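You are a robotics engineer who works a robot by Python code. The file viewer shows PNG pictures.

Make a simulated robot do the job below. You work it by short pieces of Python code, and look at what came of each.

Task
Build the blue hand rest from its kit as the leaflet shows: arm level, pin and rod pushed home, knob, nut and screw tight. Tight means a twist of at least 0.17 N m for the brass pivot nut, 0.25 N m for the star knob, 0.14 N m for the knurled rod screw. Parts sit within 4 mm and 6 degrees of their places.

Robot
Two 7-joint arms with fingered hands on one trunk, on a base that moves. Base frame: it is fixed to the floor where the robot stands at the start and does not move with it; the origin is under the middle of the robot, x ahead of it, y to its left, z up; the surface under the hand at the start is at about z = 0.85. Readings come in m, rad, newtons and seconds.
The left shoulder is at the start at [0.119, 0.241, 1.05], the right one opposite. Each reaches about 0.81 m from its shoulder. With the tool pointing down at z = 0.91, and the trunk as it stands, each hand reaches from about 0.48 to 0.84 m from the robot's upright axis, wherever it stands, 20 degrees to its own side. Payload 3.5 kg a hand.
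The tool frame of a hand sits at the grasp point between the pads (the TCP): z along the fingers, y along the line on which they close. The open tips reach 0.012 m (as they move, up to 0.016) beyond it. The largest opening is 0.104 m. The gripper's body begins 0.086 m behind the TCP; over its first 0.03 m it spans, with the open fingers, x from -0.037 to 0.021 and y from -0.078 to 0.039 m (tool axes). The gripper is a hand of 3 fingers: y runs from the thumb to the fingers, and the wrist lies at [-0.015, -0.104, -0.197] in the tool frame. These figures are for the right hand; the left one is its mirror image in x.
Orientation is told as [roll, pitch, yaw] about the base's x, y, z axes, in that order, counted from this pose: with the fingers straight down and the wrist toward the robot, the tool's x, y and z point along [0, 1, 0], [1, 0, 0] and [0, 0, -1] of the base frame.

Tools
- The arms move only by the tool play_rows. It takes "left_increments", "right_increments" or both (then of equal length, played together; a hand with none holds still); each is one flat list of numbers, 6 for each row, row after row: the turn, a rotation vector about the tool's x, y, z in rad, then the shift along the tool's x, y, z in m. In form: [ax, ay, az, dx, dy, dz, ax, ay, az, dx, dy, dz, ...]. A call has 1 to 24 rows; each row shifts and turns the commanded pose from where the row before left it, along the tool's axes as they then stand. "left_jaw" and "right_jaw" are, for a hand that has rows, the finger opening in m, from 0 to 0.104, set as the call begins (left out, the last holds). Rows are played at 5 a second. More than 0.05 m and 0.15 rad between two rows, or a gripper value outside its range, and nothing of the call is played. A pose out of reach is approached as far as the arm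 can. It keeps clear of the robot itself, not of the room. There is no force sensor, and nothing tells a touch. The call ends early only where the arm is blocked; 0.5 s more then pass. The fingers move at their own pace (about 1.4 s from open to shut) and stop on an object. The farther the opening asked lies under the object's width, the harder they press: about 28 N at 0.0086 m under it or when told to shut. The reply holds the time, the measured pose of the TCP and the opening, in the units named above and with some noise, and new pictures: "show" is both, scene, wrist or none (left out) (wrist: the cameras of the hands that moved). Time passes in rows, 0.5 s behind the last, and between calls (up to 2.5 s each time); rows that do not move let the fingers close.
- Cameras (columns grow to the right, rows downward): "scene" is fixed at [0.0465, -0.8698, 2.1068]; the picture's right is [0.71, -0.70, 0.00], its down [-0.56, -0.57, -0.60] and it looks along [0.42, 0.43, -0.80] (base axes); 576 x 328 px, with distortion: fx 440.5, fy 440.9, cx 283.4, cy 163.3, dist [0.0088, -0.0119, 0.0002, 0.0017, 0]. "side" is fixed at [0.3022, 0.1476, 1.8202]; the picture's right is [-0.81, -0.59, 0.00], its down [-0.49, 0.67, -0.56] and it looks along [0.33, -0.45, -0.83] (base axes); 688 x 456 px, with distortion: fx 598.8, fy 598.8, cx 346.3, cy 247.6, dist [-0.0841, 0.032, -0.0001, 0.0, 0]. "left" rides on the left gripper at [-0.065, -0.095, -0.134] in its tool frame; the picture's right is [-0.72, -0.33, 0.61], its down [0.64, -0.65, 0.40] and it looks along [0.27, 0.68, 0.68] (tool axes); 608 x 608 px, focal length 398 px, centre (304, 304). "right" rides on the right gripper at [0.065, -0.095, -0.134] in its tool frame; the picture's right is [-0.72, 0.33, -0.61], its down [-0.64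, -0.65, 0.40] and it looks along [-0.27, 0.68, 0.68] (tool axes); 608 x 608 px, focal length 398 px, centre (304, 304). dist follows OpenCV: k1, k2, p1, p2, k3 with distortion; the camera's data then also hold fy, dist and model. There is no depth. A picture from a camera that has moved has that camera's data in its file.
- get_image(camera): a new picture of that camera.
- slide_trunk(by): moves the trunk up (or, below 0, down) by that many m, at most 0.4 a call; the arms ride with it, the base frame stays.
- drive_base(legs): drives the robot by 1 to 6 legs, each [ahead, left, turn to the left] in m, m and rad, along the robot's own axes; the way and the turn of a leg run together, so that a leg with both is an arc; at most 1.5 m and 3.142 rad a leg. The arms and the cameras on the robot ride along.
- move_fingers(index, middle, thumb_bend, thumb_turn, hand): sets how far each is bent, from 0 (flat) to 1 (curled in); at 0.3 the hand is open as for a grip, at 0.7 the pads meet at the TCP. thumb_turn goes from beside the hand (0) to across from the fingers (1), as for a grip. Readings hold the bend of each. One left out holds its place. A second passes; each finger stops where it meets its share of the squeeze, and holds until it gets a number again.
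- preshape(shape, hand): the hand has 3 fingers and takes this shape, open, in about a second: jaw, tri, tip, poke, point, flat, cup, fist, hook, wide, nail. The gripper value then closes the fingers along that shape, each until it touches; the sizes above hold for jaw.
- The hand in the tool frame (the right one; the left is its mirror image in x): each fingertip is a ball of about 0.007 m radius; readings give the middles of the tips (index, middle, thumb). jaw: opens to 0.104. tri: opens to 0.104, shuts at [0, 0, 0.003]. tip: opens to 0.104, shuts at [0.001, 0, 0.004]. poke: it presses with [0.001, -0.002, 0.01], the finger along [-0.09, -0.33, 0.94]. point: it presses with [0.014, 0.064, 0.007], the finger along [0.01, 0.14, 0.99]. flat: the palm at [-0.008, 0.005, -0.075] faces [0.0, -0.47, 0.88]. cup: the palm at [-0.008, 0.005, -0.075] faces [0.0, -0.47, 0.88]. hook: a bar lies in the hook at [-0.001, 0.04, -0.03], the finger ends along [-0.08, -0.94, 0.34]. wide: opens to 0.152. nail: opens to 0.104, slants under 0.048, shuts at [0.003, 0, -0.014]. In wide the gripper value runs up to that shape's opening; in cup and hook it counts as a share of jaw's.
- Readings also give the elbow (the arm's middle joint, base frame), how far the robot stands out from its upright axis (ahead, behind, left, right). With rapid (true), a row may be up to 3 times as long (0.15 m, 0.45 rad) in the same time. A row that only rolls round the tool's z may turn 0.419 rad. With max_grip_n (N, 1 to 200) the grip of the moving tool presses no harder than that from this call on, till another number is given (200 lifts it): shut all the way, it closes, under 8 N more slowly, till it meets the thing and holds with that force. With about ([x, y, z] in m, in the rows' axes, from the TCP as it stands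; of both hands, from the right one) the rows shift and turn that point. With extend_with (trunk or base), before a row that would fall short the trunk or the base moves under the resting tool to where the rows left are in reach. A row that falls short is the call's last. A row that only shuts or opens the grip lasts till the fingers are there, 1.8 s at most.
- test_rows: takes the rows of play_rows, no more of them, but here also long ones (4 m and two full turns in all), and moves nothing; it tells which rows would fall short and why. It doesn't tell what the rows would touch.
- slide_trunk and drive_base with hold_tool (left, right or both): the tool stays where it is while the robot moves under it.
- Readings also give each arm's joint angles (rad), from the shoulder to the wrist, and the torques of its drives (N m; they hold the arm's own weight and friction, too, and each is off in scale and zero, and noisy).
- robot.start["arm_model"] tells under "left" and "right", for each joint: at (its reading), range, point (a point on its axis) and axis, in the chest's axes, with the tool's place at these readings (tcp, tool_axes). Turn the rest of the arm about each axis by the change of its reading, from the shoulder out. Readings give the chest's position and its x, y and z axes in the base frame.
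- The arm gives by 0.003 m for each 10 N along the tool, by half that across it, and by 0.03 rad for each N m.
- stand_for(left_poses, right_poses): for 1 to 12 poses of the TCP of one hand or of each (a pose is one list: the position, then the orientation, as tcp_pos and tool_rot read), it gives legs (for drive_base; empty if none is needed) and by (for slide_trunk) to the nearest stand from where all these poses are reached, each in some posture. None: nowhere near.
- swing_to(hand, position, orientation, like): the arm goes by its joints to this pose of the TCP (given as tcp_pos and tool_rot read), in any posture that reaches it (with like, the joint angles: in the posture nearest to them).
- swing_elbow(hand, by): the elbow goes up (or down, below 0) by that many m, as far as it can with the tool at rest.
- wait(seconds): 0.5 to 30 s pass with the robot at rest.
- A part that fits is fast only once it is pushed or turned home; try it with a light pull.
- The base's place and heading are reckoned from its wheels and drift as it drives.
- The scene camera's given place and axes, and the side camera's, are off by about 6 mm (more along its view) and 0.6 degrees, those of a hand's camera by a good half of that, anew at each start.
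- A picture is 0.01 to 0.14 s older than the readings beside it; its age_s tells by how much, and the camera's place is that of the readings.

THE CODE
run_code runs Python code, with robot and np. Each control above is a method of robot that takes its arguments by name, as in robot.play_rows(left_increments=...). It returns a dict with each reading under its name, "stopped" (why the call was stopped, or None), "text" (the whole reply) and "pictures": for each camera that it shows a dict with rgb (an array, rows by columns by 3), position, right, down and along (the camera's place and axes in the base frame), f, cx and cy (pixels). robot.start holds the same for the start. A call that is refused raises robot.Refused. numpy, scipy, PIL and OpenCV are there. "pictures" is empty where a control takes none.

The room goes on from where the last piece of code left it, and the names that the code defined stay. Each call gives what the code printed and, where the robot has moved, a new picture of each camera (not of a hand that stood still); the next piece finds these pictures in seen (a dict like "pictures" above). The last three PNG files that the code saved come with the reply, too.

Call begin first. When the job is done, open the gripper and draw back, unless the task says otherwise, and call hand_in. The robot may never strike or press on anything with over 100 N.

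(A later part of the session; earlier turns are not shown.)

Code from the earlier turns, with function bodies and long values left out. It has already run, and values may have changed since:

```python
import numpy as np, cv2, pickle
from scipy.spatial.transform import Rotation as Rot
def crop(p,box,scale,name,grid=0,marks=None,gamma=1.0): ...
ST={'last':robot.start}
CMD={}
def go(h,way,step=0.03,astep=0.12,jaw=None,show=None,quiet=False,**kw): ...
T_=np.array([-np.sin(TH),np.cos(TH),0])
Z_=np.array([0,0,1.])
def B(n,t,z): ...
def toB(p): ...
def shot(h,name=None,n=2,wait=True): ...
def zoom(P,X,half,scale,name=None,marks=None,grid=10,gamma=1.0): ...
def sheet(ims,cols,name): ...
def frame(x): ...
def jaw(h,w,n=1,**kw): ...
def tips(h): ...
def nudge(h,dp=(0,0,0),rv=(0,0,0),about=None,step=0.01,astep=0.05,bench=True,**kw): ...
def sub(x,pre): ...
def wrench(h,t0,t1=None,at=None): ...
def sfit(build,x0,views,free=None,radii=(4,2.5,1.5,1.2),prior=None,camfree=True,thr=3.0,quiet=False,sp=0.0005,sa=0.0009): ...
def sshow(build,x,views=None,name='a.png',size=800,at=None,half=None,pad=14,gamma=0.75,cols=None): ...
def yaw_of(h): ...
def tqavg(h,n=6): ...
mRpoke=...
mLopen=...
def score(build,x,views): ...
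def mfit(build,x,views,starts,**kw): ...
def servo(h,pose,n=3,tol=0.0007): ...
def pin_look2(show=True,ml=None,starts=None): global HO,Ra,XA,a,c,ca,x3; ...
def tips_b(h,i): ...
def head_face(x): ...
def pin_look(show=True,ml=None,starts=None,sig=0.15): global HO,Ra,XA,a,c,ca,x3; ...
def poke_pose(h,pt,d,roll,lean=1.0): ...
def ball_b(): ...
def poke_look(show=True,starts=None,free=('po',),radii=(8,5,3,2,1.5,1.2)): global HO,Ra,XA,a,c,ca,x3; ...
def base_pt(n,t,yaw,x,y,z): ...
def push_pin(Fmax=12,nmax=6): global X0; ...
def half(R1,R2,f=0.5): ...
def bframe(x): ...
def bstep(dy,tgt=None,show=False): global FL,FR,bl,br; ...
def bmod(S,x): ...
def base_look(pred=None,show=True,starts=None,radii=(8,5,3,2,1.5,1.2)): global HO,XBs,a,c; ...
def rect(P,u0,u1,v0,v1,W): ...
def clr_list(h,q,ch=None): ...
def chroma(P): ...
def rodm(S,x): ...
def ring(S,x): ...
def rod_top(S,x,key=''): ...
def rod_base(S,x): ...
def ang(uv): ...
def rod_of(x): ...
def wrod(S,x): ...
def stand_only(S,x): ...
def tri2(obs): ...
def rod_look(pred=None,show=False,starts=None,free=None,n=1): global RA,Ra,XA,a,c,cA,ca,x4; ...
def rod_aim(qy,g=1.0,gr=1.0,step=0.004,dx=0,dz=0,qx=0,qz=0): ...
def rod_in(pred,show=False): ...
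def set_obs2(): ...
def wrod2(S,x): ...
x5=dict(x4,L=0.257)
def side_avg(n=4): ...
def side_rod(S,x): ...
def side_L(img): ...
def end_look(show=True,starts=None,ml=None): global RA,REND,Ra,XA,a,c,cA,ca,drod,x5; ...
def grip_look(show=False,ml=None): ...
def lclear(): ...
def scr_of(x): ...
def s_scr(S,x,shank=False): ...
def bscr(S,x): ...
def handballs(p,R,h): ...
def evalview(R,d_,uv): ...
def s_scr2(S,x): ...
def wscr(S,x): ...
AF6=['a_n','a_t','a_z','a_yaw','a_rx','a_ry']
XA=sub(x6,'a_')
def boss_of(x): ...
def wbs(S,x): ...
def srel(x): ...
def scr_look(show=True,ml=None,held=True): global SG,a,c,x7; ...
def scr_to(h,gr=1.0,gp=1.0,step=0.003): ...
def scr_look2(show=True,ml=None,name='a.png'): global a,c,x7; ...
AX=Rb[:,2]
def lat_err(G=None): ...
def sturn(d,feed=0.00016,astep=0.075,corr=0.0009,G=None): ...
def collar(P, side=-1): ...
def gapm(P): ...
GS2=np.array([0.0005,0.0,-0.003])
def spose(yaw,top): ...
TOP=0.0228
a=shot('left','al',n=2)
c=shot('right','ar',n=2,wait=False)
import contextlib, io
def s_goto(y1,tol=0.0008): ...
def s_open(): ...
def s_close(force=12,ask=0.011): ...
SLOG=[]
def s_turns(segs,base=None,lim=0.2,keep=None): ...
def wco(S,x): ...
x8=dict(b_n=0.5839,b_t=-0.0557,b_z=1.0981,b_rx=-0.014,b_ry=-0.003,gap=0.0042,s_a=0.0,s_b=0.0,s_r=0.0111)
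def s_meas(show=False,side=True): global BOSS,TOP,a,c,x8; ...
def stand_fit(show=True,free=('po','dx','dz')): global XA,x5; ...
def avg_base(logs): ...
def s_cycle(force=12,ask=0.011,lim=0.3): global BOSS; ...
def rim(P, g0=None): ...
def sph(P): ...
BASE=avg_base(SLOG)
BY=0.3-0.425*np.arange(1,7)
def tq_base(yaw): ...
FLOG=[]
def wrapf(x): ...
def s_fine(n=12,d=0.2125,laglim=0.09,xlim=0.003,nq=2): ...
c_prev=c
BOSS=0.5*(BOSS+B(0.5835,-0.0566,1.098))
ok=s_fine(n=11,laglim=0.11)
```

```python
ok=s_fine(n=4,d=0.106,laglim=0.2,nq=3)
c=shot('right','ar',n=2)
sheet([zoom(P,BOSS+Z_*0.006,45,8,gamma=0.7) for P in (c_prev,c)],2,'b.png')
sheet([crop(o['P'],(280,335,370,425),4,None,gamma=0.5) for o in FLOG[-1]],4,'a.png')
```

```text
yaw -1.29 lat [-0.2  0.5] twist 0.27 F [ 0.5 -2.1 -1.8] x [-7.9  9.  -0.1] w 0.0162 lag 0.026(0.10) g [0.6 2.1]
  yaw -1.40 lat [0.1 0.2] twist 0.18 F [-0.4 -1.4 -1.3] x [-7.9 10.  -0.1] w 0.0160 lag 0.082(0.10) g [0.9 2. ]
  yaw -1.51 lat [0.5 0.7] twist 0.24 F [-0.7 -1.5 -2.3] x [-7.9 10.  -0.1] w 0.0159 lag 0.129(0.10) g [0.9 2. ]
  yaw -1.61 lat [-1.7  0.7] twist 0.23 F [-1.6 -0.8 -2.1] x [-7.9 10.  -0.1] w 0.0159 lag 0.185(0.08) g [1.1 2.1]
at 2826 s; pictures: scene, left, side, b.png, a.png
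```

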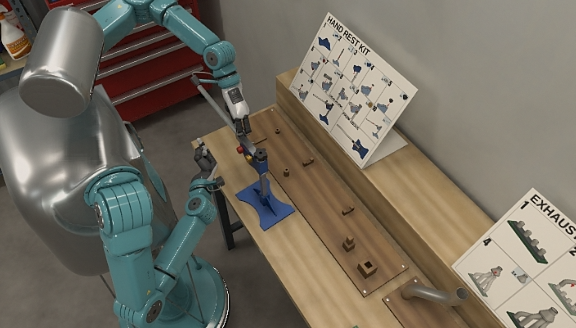

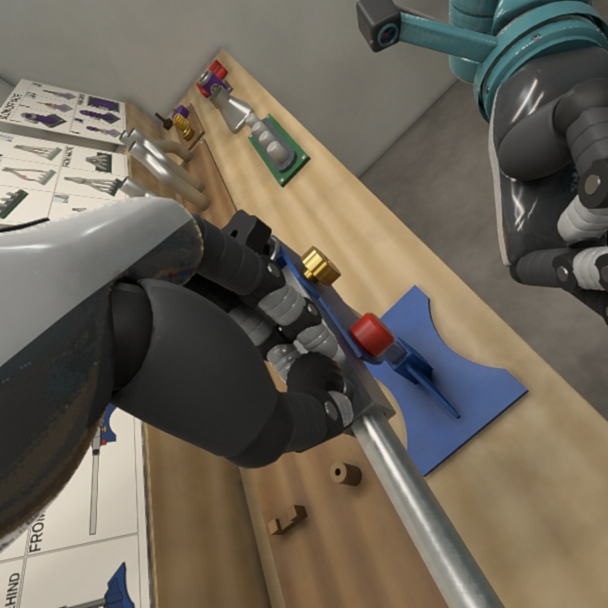

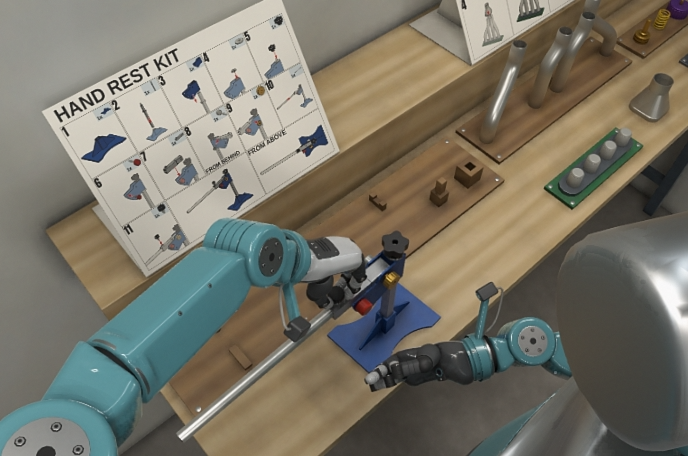

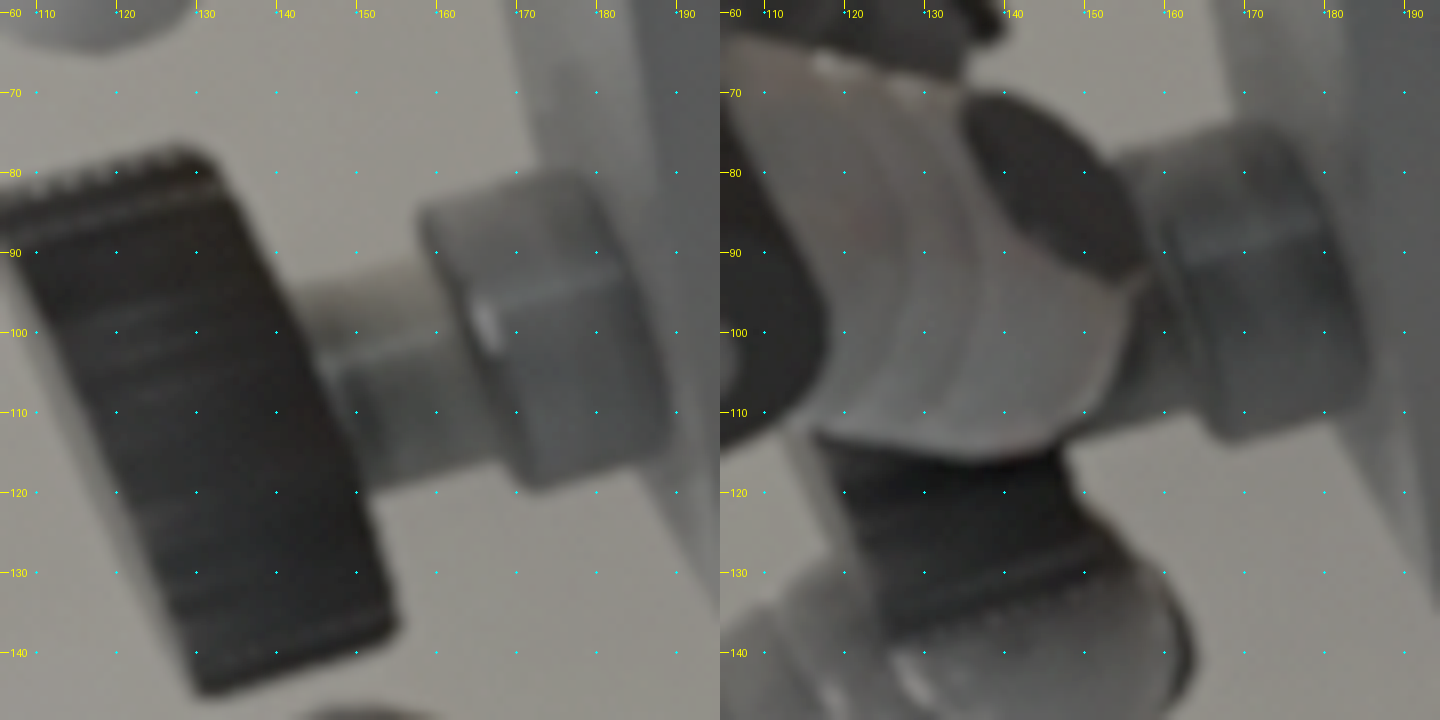

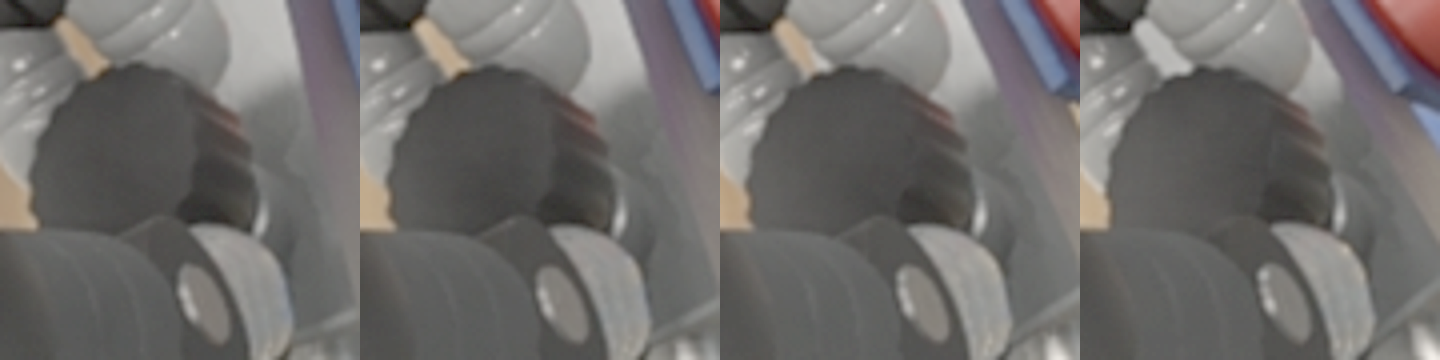

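```python
TL_=tqavg('left',8)[0]; Pl=shot('left',n=3); jaw('left',0.022,2); jaw('left',0.034,2); TR_=tqavg('left',8)[0]; Pr=shot('left',n=3)
print('loaded - released',wrench('left',TR_,TL_,at=BOSS+AX*TOP).round(3),(TL_-TR_).round(3))
print('hand spring',toB(Rot.from_matrix(Pr['tool'][1]@Pl['tool'][1].T).as_rotvec()).round(4),'phase',sph(Pl)[:2],sph(Pr)[:2])
s_goto(-1.15); s_meas(side=False); stand_fit(show=True)
def wph(P):
    ph=sph(P)[0]; R=P['tool'][1]; x=toB(R[:,1]); y=np.arctan2(x[1],x[0]); return ph-y   # clockwise angle of the flutes in the room
W0=wph(a); YB0=XA['yaw']; print('flute angle',W0,YB0)
```

```text
loaded - released [-0.717 -2.997 -1.381  0.06   0.139 -0.306] [-0.689 -1.595  0.02   0.876  0.267  0.121 -0.116]
hand spring [-0.0009  0.0022 -0.0059] phase (np.float64(0.041238534349726054), np.float64(0.0744868004476518)) (np.float64(0.030979333330802543), np.float64(0.11994635807459852))
gap 0.54 tilt -0.005 -0.011 boss [ 0.5826 -0.0567  1.0979] left-only 0.5814 -0.0573
fit a_n=0.5837(0.8) a_t=-0.1735(0.7) a_z=1.0983(0.8) a_yaw=-0.0026(2.0) a_rx=-0.0207(2.1) a_ry=-0.0152(2.0) po=0.0011(0.1) dx=-0.0488(2.2) dz=0.0004(1.9) | used [203, 163] of [427, 427] rms 0.26
flute angle 1.282409256340755 -0.0025573401165661794
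at 2843 s; pictures: scene, left, side, a.png
```

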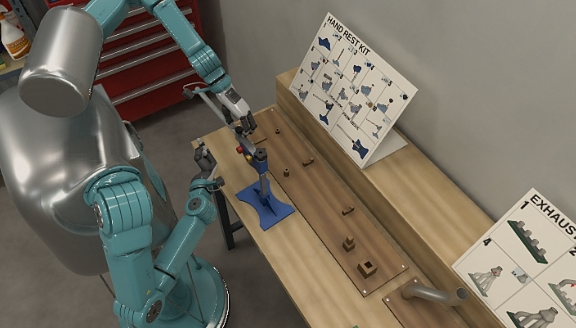

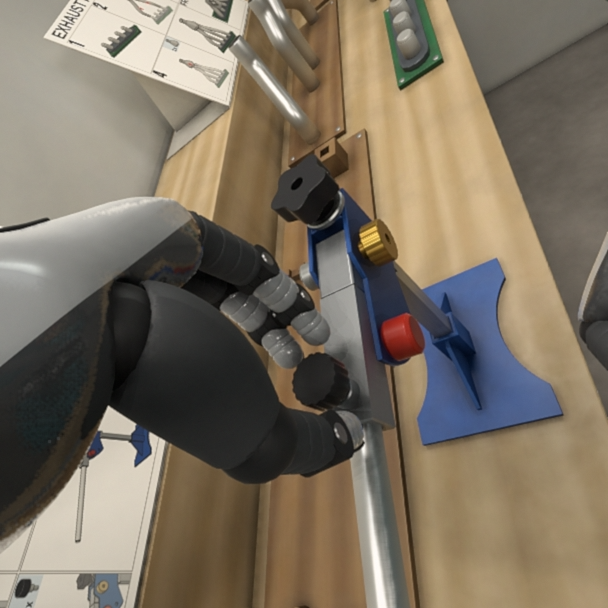

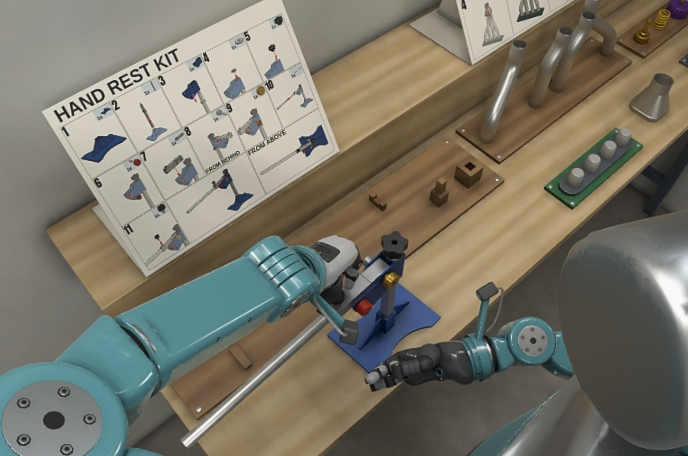

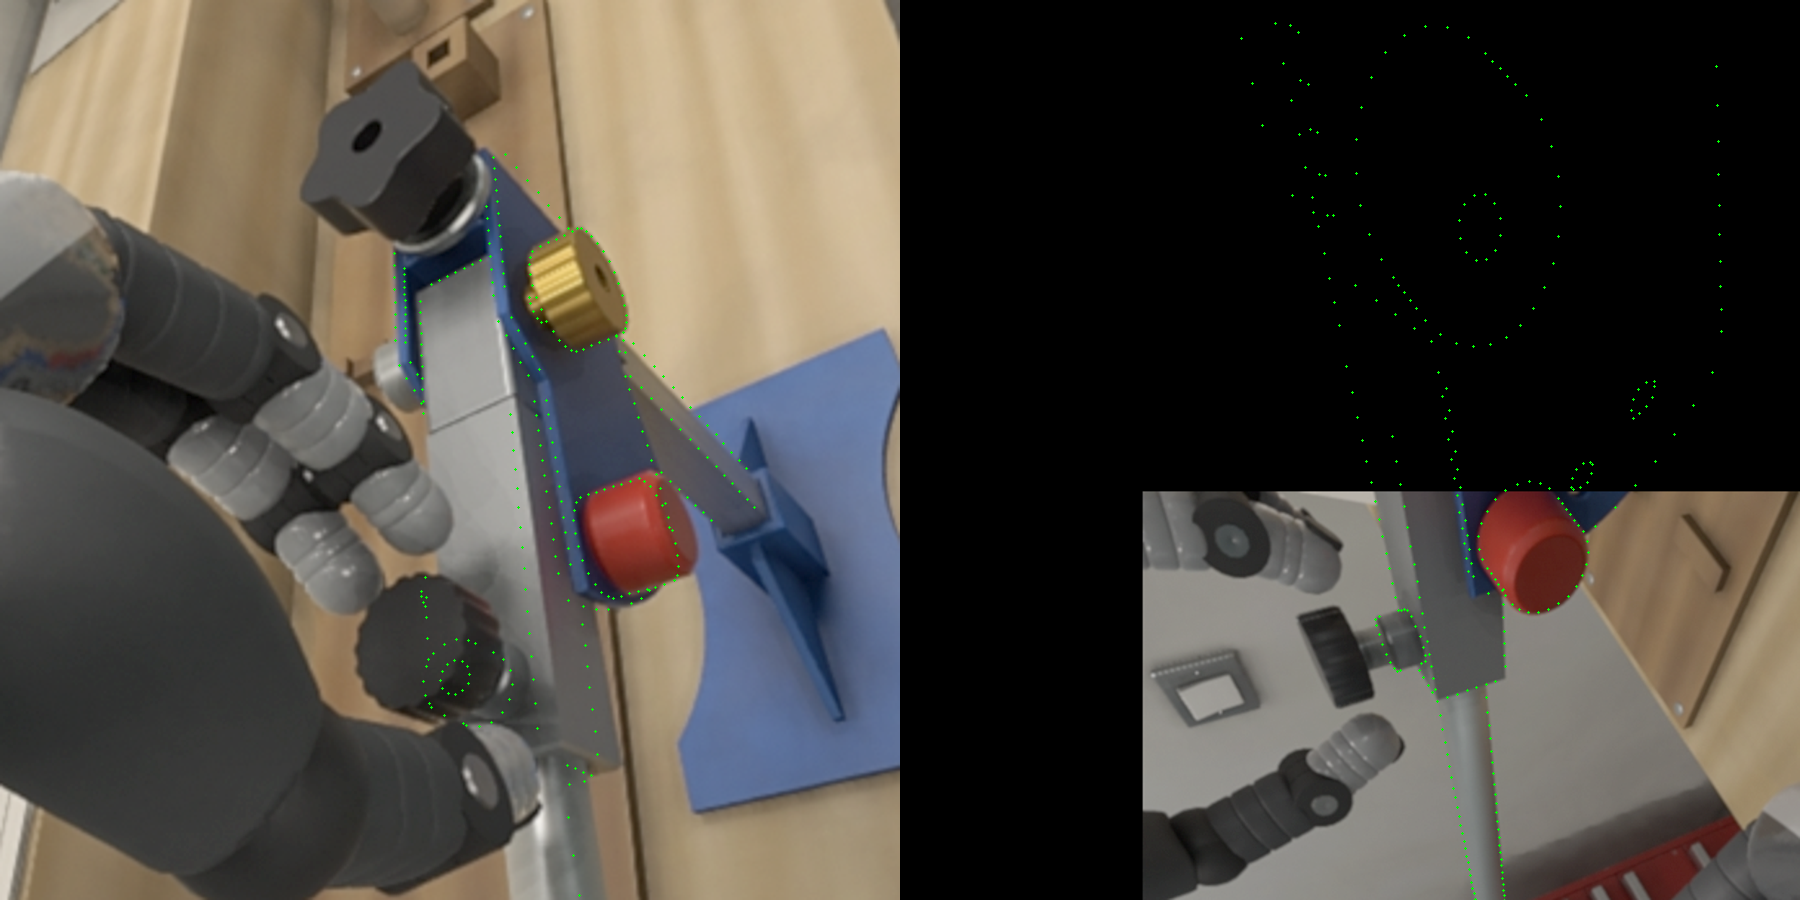

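```python
x5.update(a_n=0.5878,a_t=-0.1722,a_z=1.0962,a_yaw=0.04,a_rx=-0.01,a_ry=-0.002,po=0.0025,dx=-0.003,dz=-0.012)
def stand_fit(show=True,free=('po','dx','dz')):
    global x5,XA
    with contextlib.redirect_stdout(io.StringIO()):
        x5=mfit(wrod2,x5,[a,c],[{},{'a_yaw':0.015},{'a_yaw':-0.015},{'a_n':0.002},{'a_n':-0.002}],free=AF6+list(free),radii=(5,3,2,1.5,1.2),sp=0.001,sa=0.002)
    XA=sub(x5,'a_'); print({k:round(float(x5[k]),4) for k in AF6+list(free)},'score %.2f'%score(wrod2,x5,sfit.views))
    if show: sshow(wrod2,x5,None,'a.png',size=900,at=frame(XA)[0]+T_*0.07,half=0.09)
stand_fit(False); YB0=XA['yaw']
BOSS=B(0.5828,-0.0568,1.098); TOP=0.019
s_goto(-0.6); nudge('left',rv=-AX*0.05,about=BOSS+AX*TOP,bench=False,quiet=True)
s_close(force=20,ask=0.009); tips('left')
ok=s_fine(n=5,d=0.08,laglim=0.25,nq=3,xlim=0.0035)
sheet([crop(o['P'],(280,335,370,425),4,None,gamma=0.5) for o in FLOG[-1]],5,'a.png')
```

```text
{'a_n': 0.5864, 'a_t': -0.1726, 'a_z': 1.0965, 'a_yaw': 0.0358, 'a_rx': -0.0132, 'a_ry': -0.0057, 'po': 0.0019, 'dx': -0.0169, 'dz': -0.011} score 0.70
tri w 0.0201 [[-0.0096, 0.0196, 0.0038], [0.0088, 0.0123, 0.0023], [-0.0016, -0.0118, 0.0014]] [0.61, 0.67, 0.63, 1.0]
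  yaw -0.73 lat [-0.8 -0.1] twist -0.01 F [-2.9  1.  -2.9] x [-10.9   9.   -1.1] w 0.0133 lag 0.117(0.02) g [-4.   1.7]
  yaw -0.81 lat [-1.8 -0.7] twist 0.12 F [-3.4 -0.9 -3. ] x [-8.9  9.1 -1.7] w 0.0140 lag -0.009(0.01) g [-3.4  2. ]
  yaw -0.89 lat [-1.6  0. ] twist 0.23 F [-3.3  0.9 -1.6] x [-7.9  8.6  0.9] w 0.0141 lag -0.067(0.03) g [-0.9  0.6]
  yaw -0.97 lat [-0.4 -0.5] twist 0.15 F [-2.5 -1.3 -4.1] x [-8.8  8.6  0.2] w 0.0138 lag 0.005(0.10) g [ 1.  -0.8]
  yaw -1.05 lat [ 0.1 -0.2] twist 0.27 F [-3.  -1.3 -4.9] x [-7.4  9.3 -0.4] w 0.0132 lag -0.021(0.07) g [-1.4  0.2]
at 2867 s; pictures: scene, left, side, a.png
```

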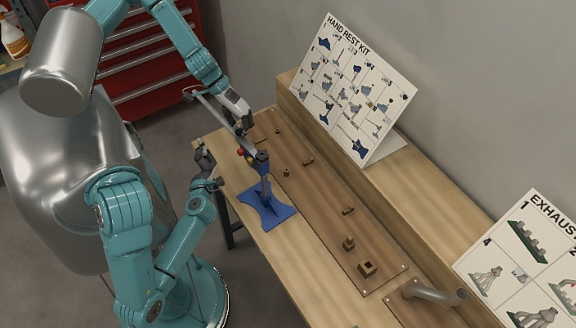

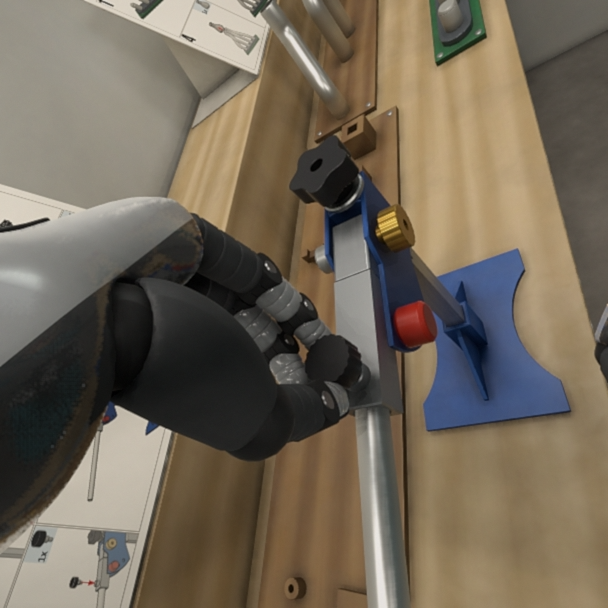

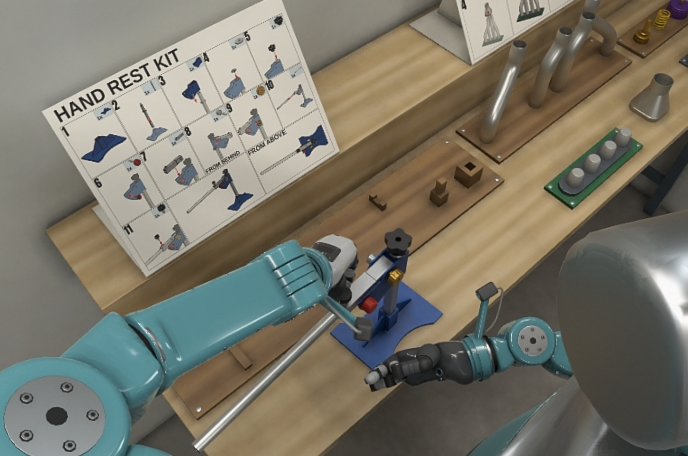

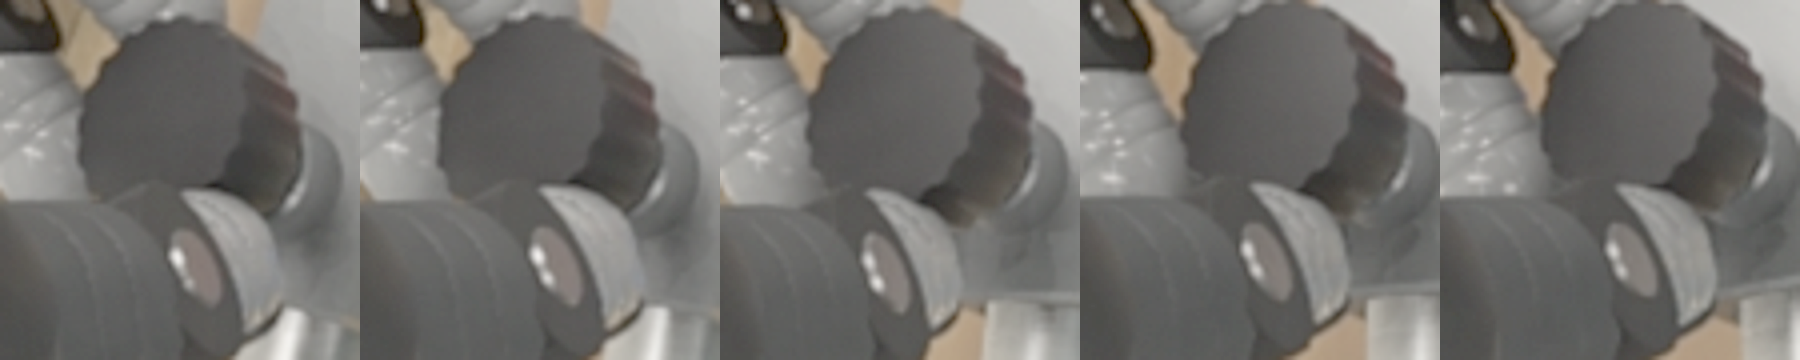

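```python
tips('left')
c0_=shot('right','ar',n=2)
jaw('left',0.017,2,max_grip_n=8); tips('left'); jaw('left',0.024,2); jaw('left',0.042,3); tips('left')
a=shot('left','al',n=2); c=shot('right','ar',n=2,wait=False); a['mask']=mLopen; c['mask']=mRpoke
sheet([crop(P,(60,0,330,220),3,None,gamma=0.8) for P in (c0_,c)],2,'b.png')
```

```text
tri w 0.0132 [[-0.0074, 0.0187, 0.004], [0.0093, 0.0057, -0.0007], [-0.0004, -0.0111, 0.0025]] [0.61, 0.71, 0.66, 1.0]
tri w 0.0164 [[-0.0083, 0.021, 0.0052], [0.0089, 0.0069, 0.0001], [-0.0002, -0.0124, 0.0018]] [0.58, 0.71, 0.65, 1.0]
tri w 0.0415 [[-0.009, 0.0277, 0.0051], [0.0093, 0.0279, 0.0044], [0.0002, -0.029, 0.0026]] [0.53, 0.53, 0.54, 1.0]
at 2871 s; pictures: scene, left, side, b.png
```

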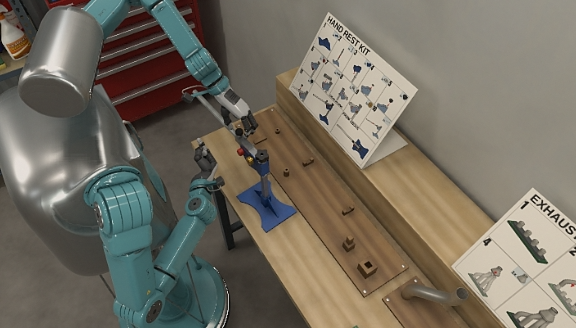

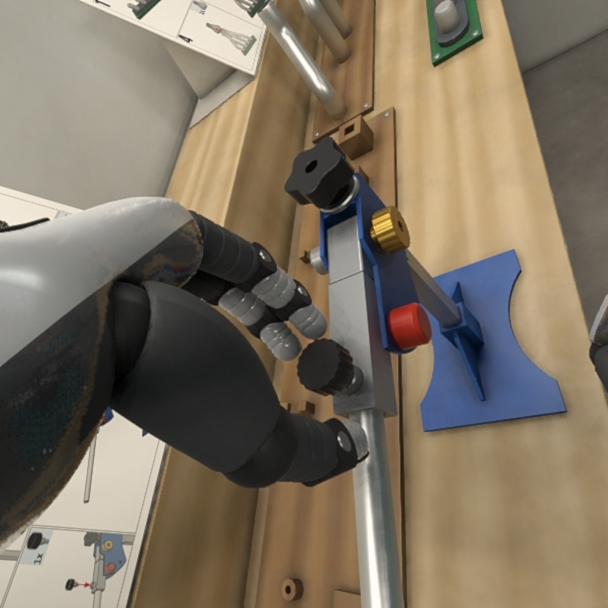

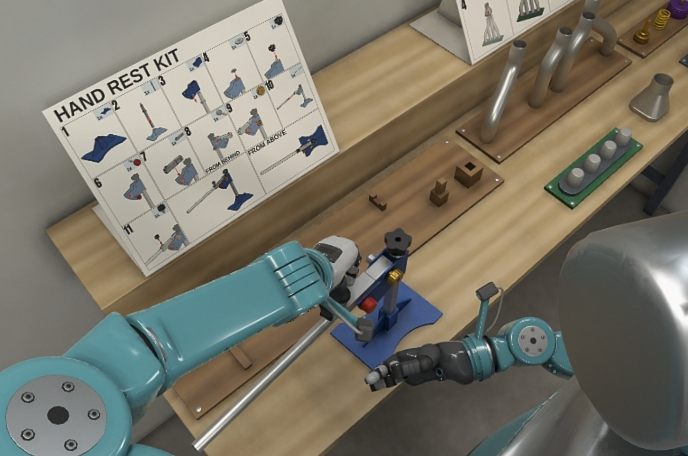

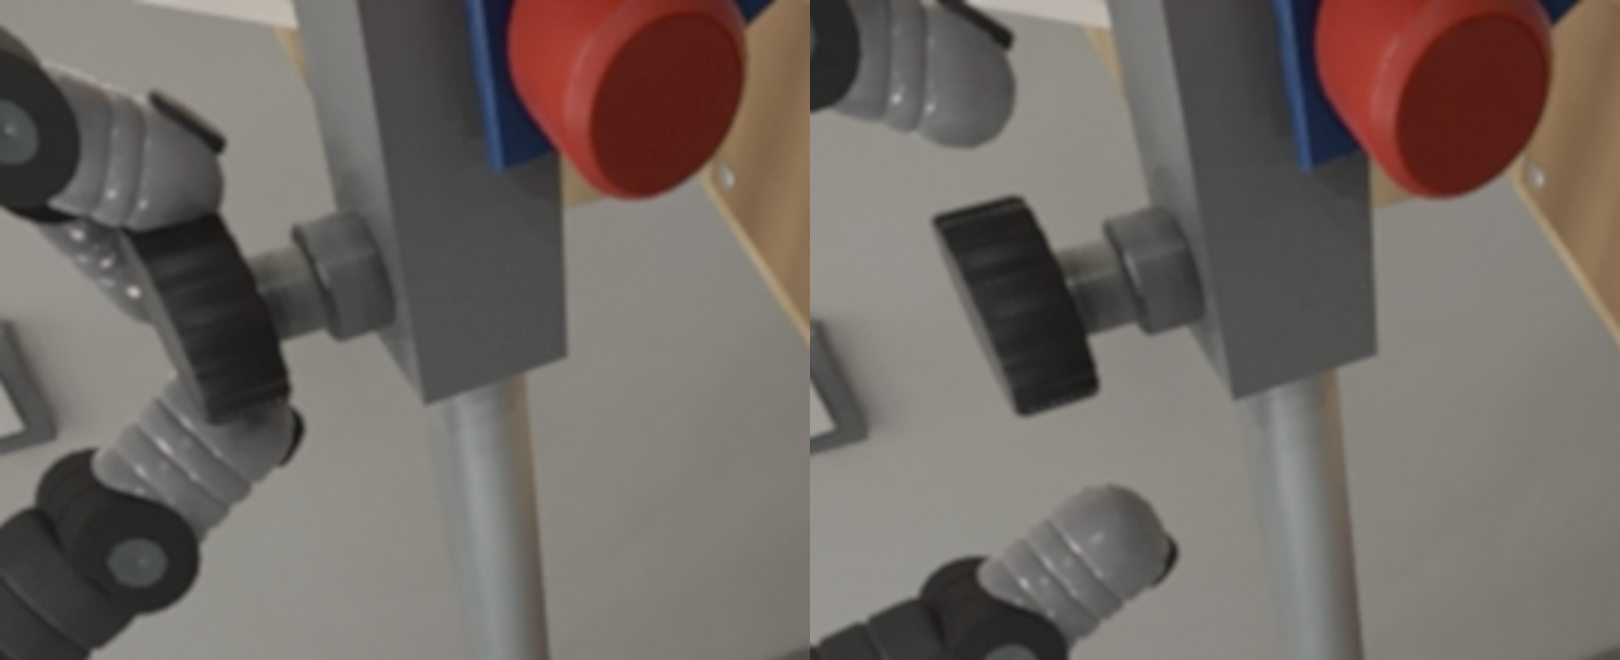

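```python
tp=tri2([(a,(323,367)),(c,(126,104))]); print(toB(tp))
tb=toB(tp-AX*0.019)
x8.update(b_n=tb[0],b_t=tb[1],b_z=1.098,gap=0.0003,s_a=0,s_b=0)
with contextlib.redirect_stdout(io.StringIO()):
    x5=mfit(wrod2,x5,[a,c],[{'a_n':dn,'a_t':dt,'a_yaw':dy} for dn in (-0.002,-0.005) for dt in (-0.002,-0.005) for dy in (0.03,0.055)],free=AF6+['po','dx','dz'],radii=(8,5,3,2,1.5,1.2),sp=0.001,sa=0.002)
stand_fit(True)
ca,Ra=frame(XA); print('boss',toB(ca+Ra@[0,0.1171,0.003]))
```

```text
[ 0.5783 -0.0635  1.1131]
{'a_n': 0.5869, 'a_t': -0.1798, 'a_z': 1.0962, 'a_yaw': 0.0681, 'a_rx': -0.0136, 'a_ry': -0.0073, 'po': 0.0023, 'dx': -0.0234, 'dz': -0.0115} score 0.65
boss [ 0.5789 -0.0629  1.0976]
at 2871 s; pictures: a.png
```

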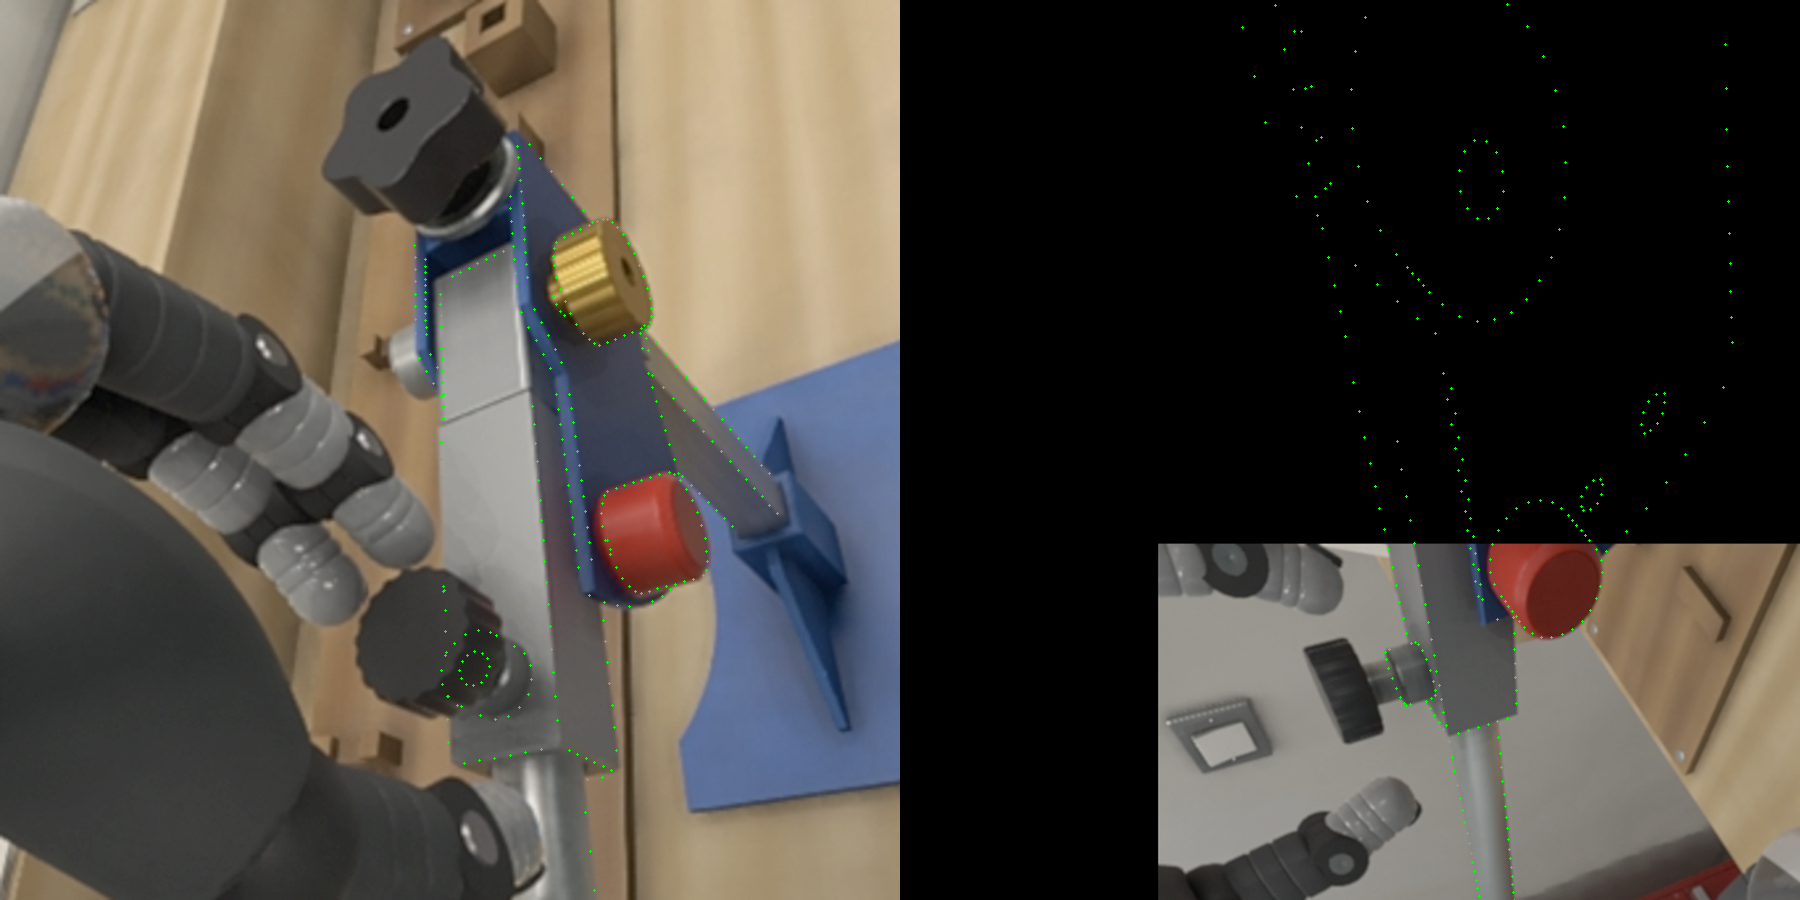

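```python
BOSS=B(0.5789,-0.0629,1.0978); x8.update(b_n=0.5789,b_t=-0.0629,b_z=1.098,gap=0.0003)
CMD['left']=shot('left',n=1)['tool']
go('left',[spose(-1.15,TOP)],step=0.003,astep=0.05,quiet=True); print(servo('left',spose(-1.15,TOP)))
jaw('left',0.034,2)
s_meas(side=False); stand_fit(False)
print('flutes vs bracket: before %.3f now %.3f'%(W0+YB0,wph(a)+XA['yaw']),'change (mod 0.349) %.3f'%wrapf(wph(a)+XA['yaw']-W0-YB0), sph(a))
sheet([zoom(a,BOSS+Z_*0.015,60,6,gamma=0.7),zoom(c,BOSS+Z_*0.012,60,6,gamma=0.7)],2,'a.png')
```

```text
[-1.   1.1  0.2]
gap 0.48 tilt 0.004 -0.011 boss [ 0.5787 -0.0641  1.0982] left-only 0.5784 -0.0641
{'a_n': 0.5862, 'a_t': -0.1793, 'a_z': 1.0973, 'a_yaw': 0.0619, 'a_rx': -0.0184, 'a_ry': -0.0117, 'po': 0.0023, 'dx': -0.0628, 'dz': 0.0047} score 0.60
flutes vs bracket: before 1.318 now 1.306 change (mod 0.349) -0.013 (np.float64(0.09727081943790895), np.float64(0.10553106977947287), array([-0.0017,  0.0007, -0.003 ]))
at 2877 s; pictures: scene, left, side, a.png
```

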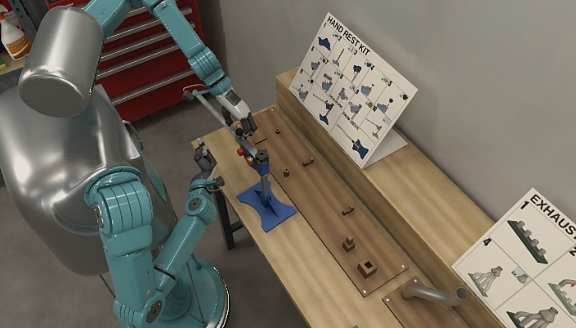

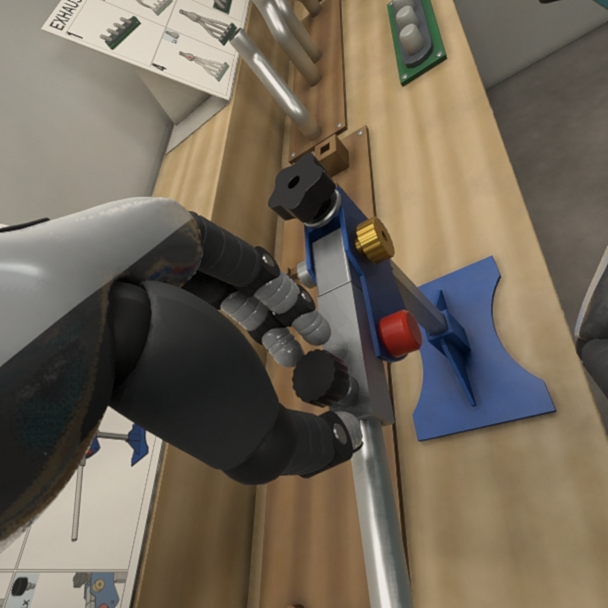

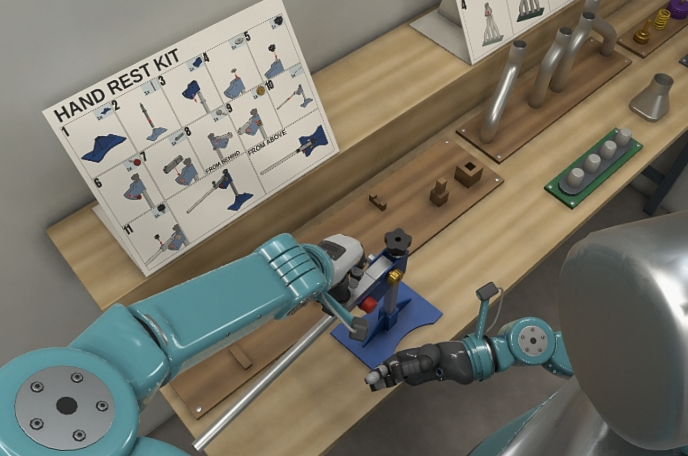

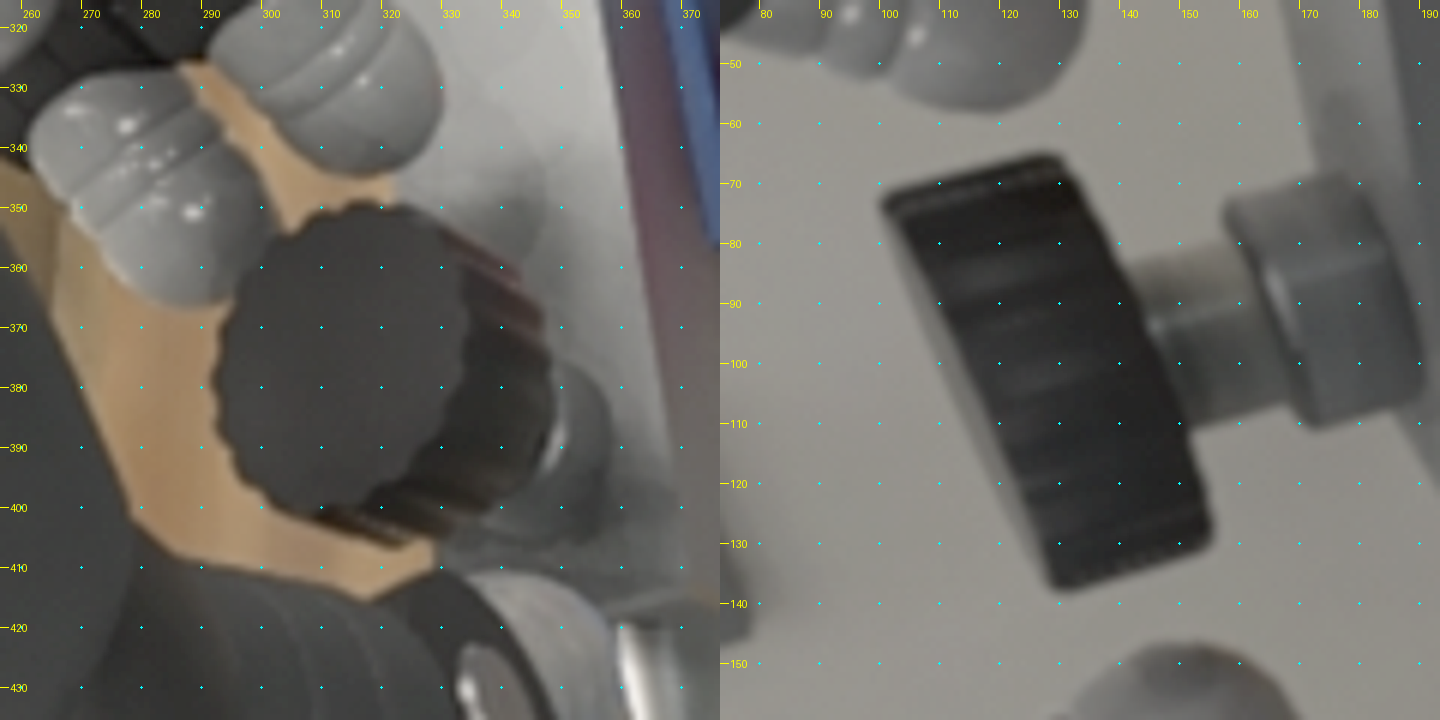

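```python
W1=wph(a); YB1=XA['yaw']
s_goto(-0.55); nudge('left',rv=-AX*0.15,about=BOSS+AX*TOP,bench=False,quiet=True)
GT=np.array([0.0005,0.0010,-0.003])
for i in range(4):
    P=shot('left',n=2); ph,amp,g=sph(P); e=g-GT; print('g',(g*1000).round(1),'amp %.2f'%amp)
    if np.abs(e).max()<0.0005: break
    nudge('left',P['tool'][1]@e*0.8,bench=False,step=0.002,quiet=True)
def gripok():
    tp=np.array(ST['last']['left_fingertips']); P=shot('left',n=2); ph,amp,g=sph(P)
    print((tp*1000).round(1).tolist(),'w',ST['last']['left_width'],'g',(g[:2]*1000).round(1),'amp %.2f'%amp)
    return abs(tp[0,1]-tp[1,1])<0.003 and abs(tp[2,0])<0.002 and np.abs(g-GT).max()<0.0022 and amp>0.05
if np.abs(e).max()<0.001:
    BOSS=P['tool'][0]+P['tool'][1]@GS2-AX*TOP
    s_close(12,0.011)
    if gripok():
        jaw('left',0.008,3,max_grip_n=17); print(gripok())
```

```text
g [-0.4 -0.5 -3. ] amp 0.10
g [ 1.   0.4 -3. ] amp 0.09
g [ 0.1  1.5 -3. ] amp 0.09
[[-9.2, 15.5, 3.5], [8.4, 16.0, 3.3], [0.8, -15.4, 3.0]] w 0.0179 g [0.1 2.2] amp 0.08
[[-9.2, 15.5, 3.5], [8.4, 16.0, 3.3], [0.8, -15.4, 3.0]] w 0.0163 g [-0.   2.4] amp 0.09
True
at 2888 s; pictures: scene, left, side
```

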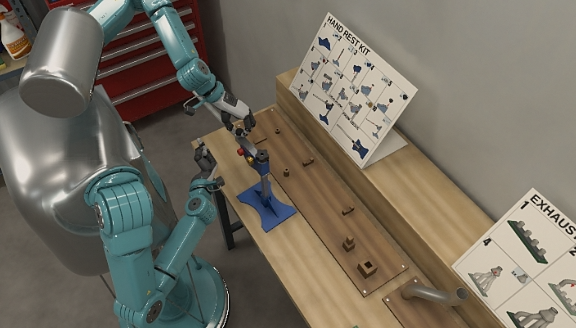

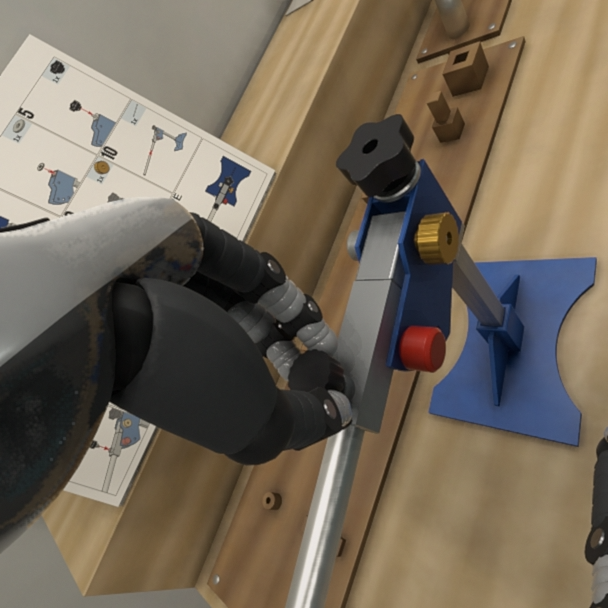

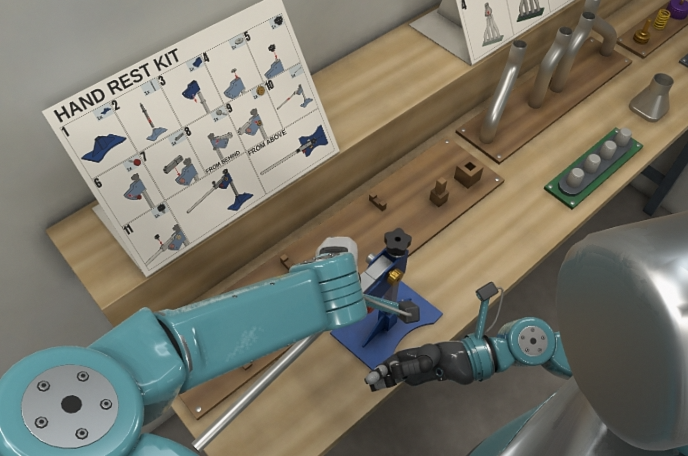

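```python
Tg=tqavg('left',4)[0]; P=shot('left',n=2); prev,_,g0=sph(P); lag=0; Ps=[P]; y_0=yaw_of('left')
def twist_steps(n,lim=0.36):
    global prev,lag
    for k in range(n):
        e=sturn(0.08,G=GS2,astep=0.04,corr=0.0013,feed=0)
        t_=tqavg('left',3)[0]; y=yaw_of('left'); tp=np.array(ST['last']['left_fingertips'])
        w=wrench('left',tq_base(y),t_,at=BOSS+AX*TOP); w2=wrench('left',Tg+tq_base(y)-tq_base(y_0),t_,at=BOSS+AX*TOP)
        P=shot('left',n=2,wait=False); ph,amp,g=sph(P); lag+=-wrapf(ph-prev); prev=ph; Ps.append(P)
        print('yaw %.2f lat %s twist %.2f / %.2f F %s x %s y %s lag %.3f(%.2f) turned %.3f g %s'%(y,(toB(e)[:2]*1000).round(1),-w[5],-w2[5],w2[:3].round(1),(tp[:,0]*1000).round(1),(tp[:,1]*1000).round(1),lag,amp,y_0-y-lag,(g[:2]*1000).round(1)))
        if abs(tp[0,1]-tp[1,1])>0.004 or abs(tp[2,0])>0.003 or np.abs(g-g0).max()>0.0022 or amp<0.04 or -(w[5]+w2[5])/2>lim: print('STOP'); break
twist_steps(5)
sheet([crop(P,(280,335,370,425),3,None,gamma=0.5) for P in Ps],6,'a.png')
```

```text
yaw -0.78 lat [-0.2 -0.9] twist -0.12 / -0.05 F [ 0.7 -3.  -1.9] x [-8.2  9.2  0.6] y [ 14.8  14.9 -14.9] lag 0.070(0.10) turned 0.010 g [0.  2.3]
yaw -0.86 lat [-0.3  0.7] twist 0.05 / 0.12 F [ 0.9 -2.9 -2.2] x [-8.6 10.2 -1.5] y [ 14.8  13.9 -14.4] lag 0.129(0.10) turned 0.031 g [0.2 2.4]
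yaw -0.94 lat [-0.3 -0.7] twist 0.15 / 0.22 F [-0.1 -2.4 -1.6] x [-8.6  8.3 -1.1] y [ 14.8  13.7 -14.1] lag 0.214(0.09) turned 0.026 g [-0.   2.5]
yaw -1.02 lat [-0.1  0.2] twist 0.29 / 0.35 F [-0.3 -1.7 -0.4] x [-8.6  8.3 -1.2] y [ 14.8  13.7 -13.5] lag 0.270(0.09) turned 0.050 g [-0.2  2.5]
yaw -1.10 lat [ 0.2 -0.4] twist 0.41 / 0.47 F [ 1.3 -1.  -3.5] x [-8.6  8.3 -1.2] y [ 14.8  13.7 -13.5] lag 0.274(0.09) turned 0.126 g [-0.   2.7]
STOP
at 2902 s; pictures: scene, left, side, a.png
```

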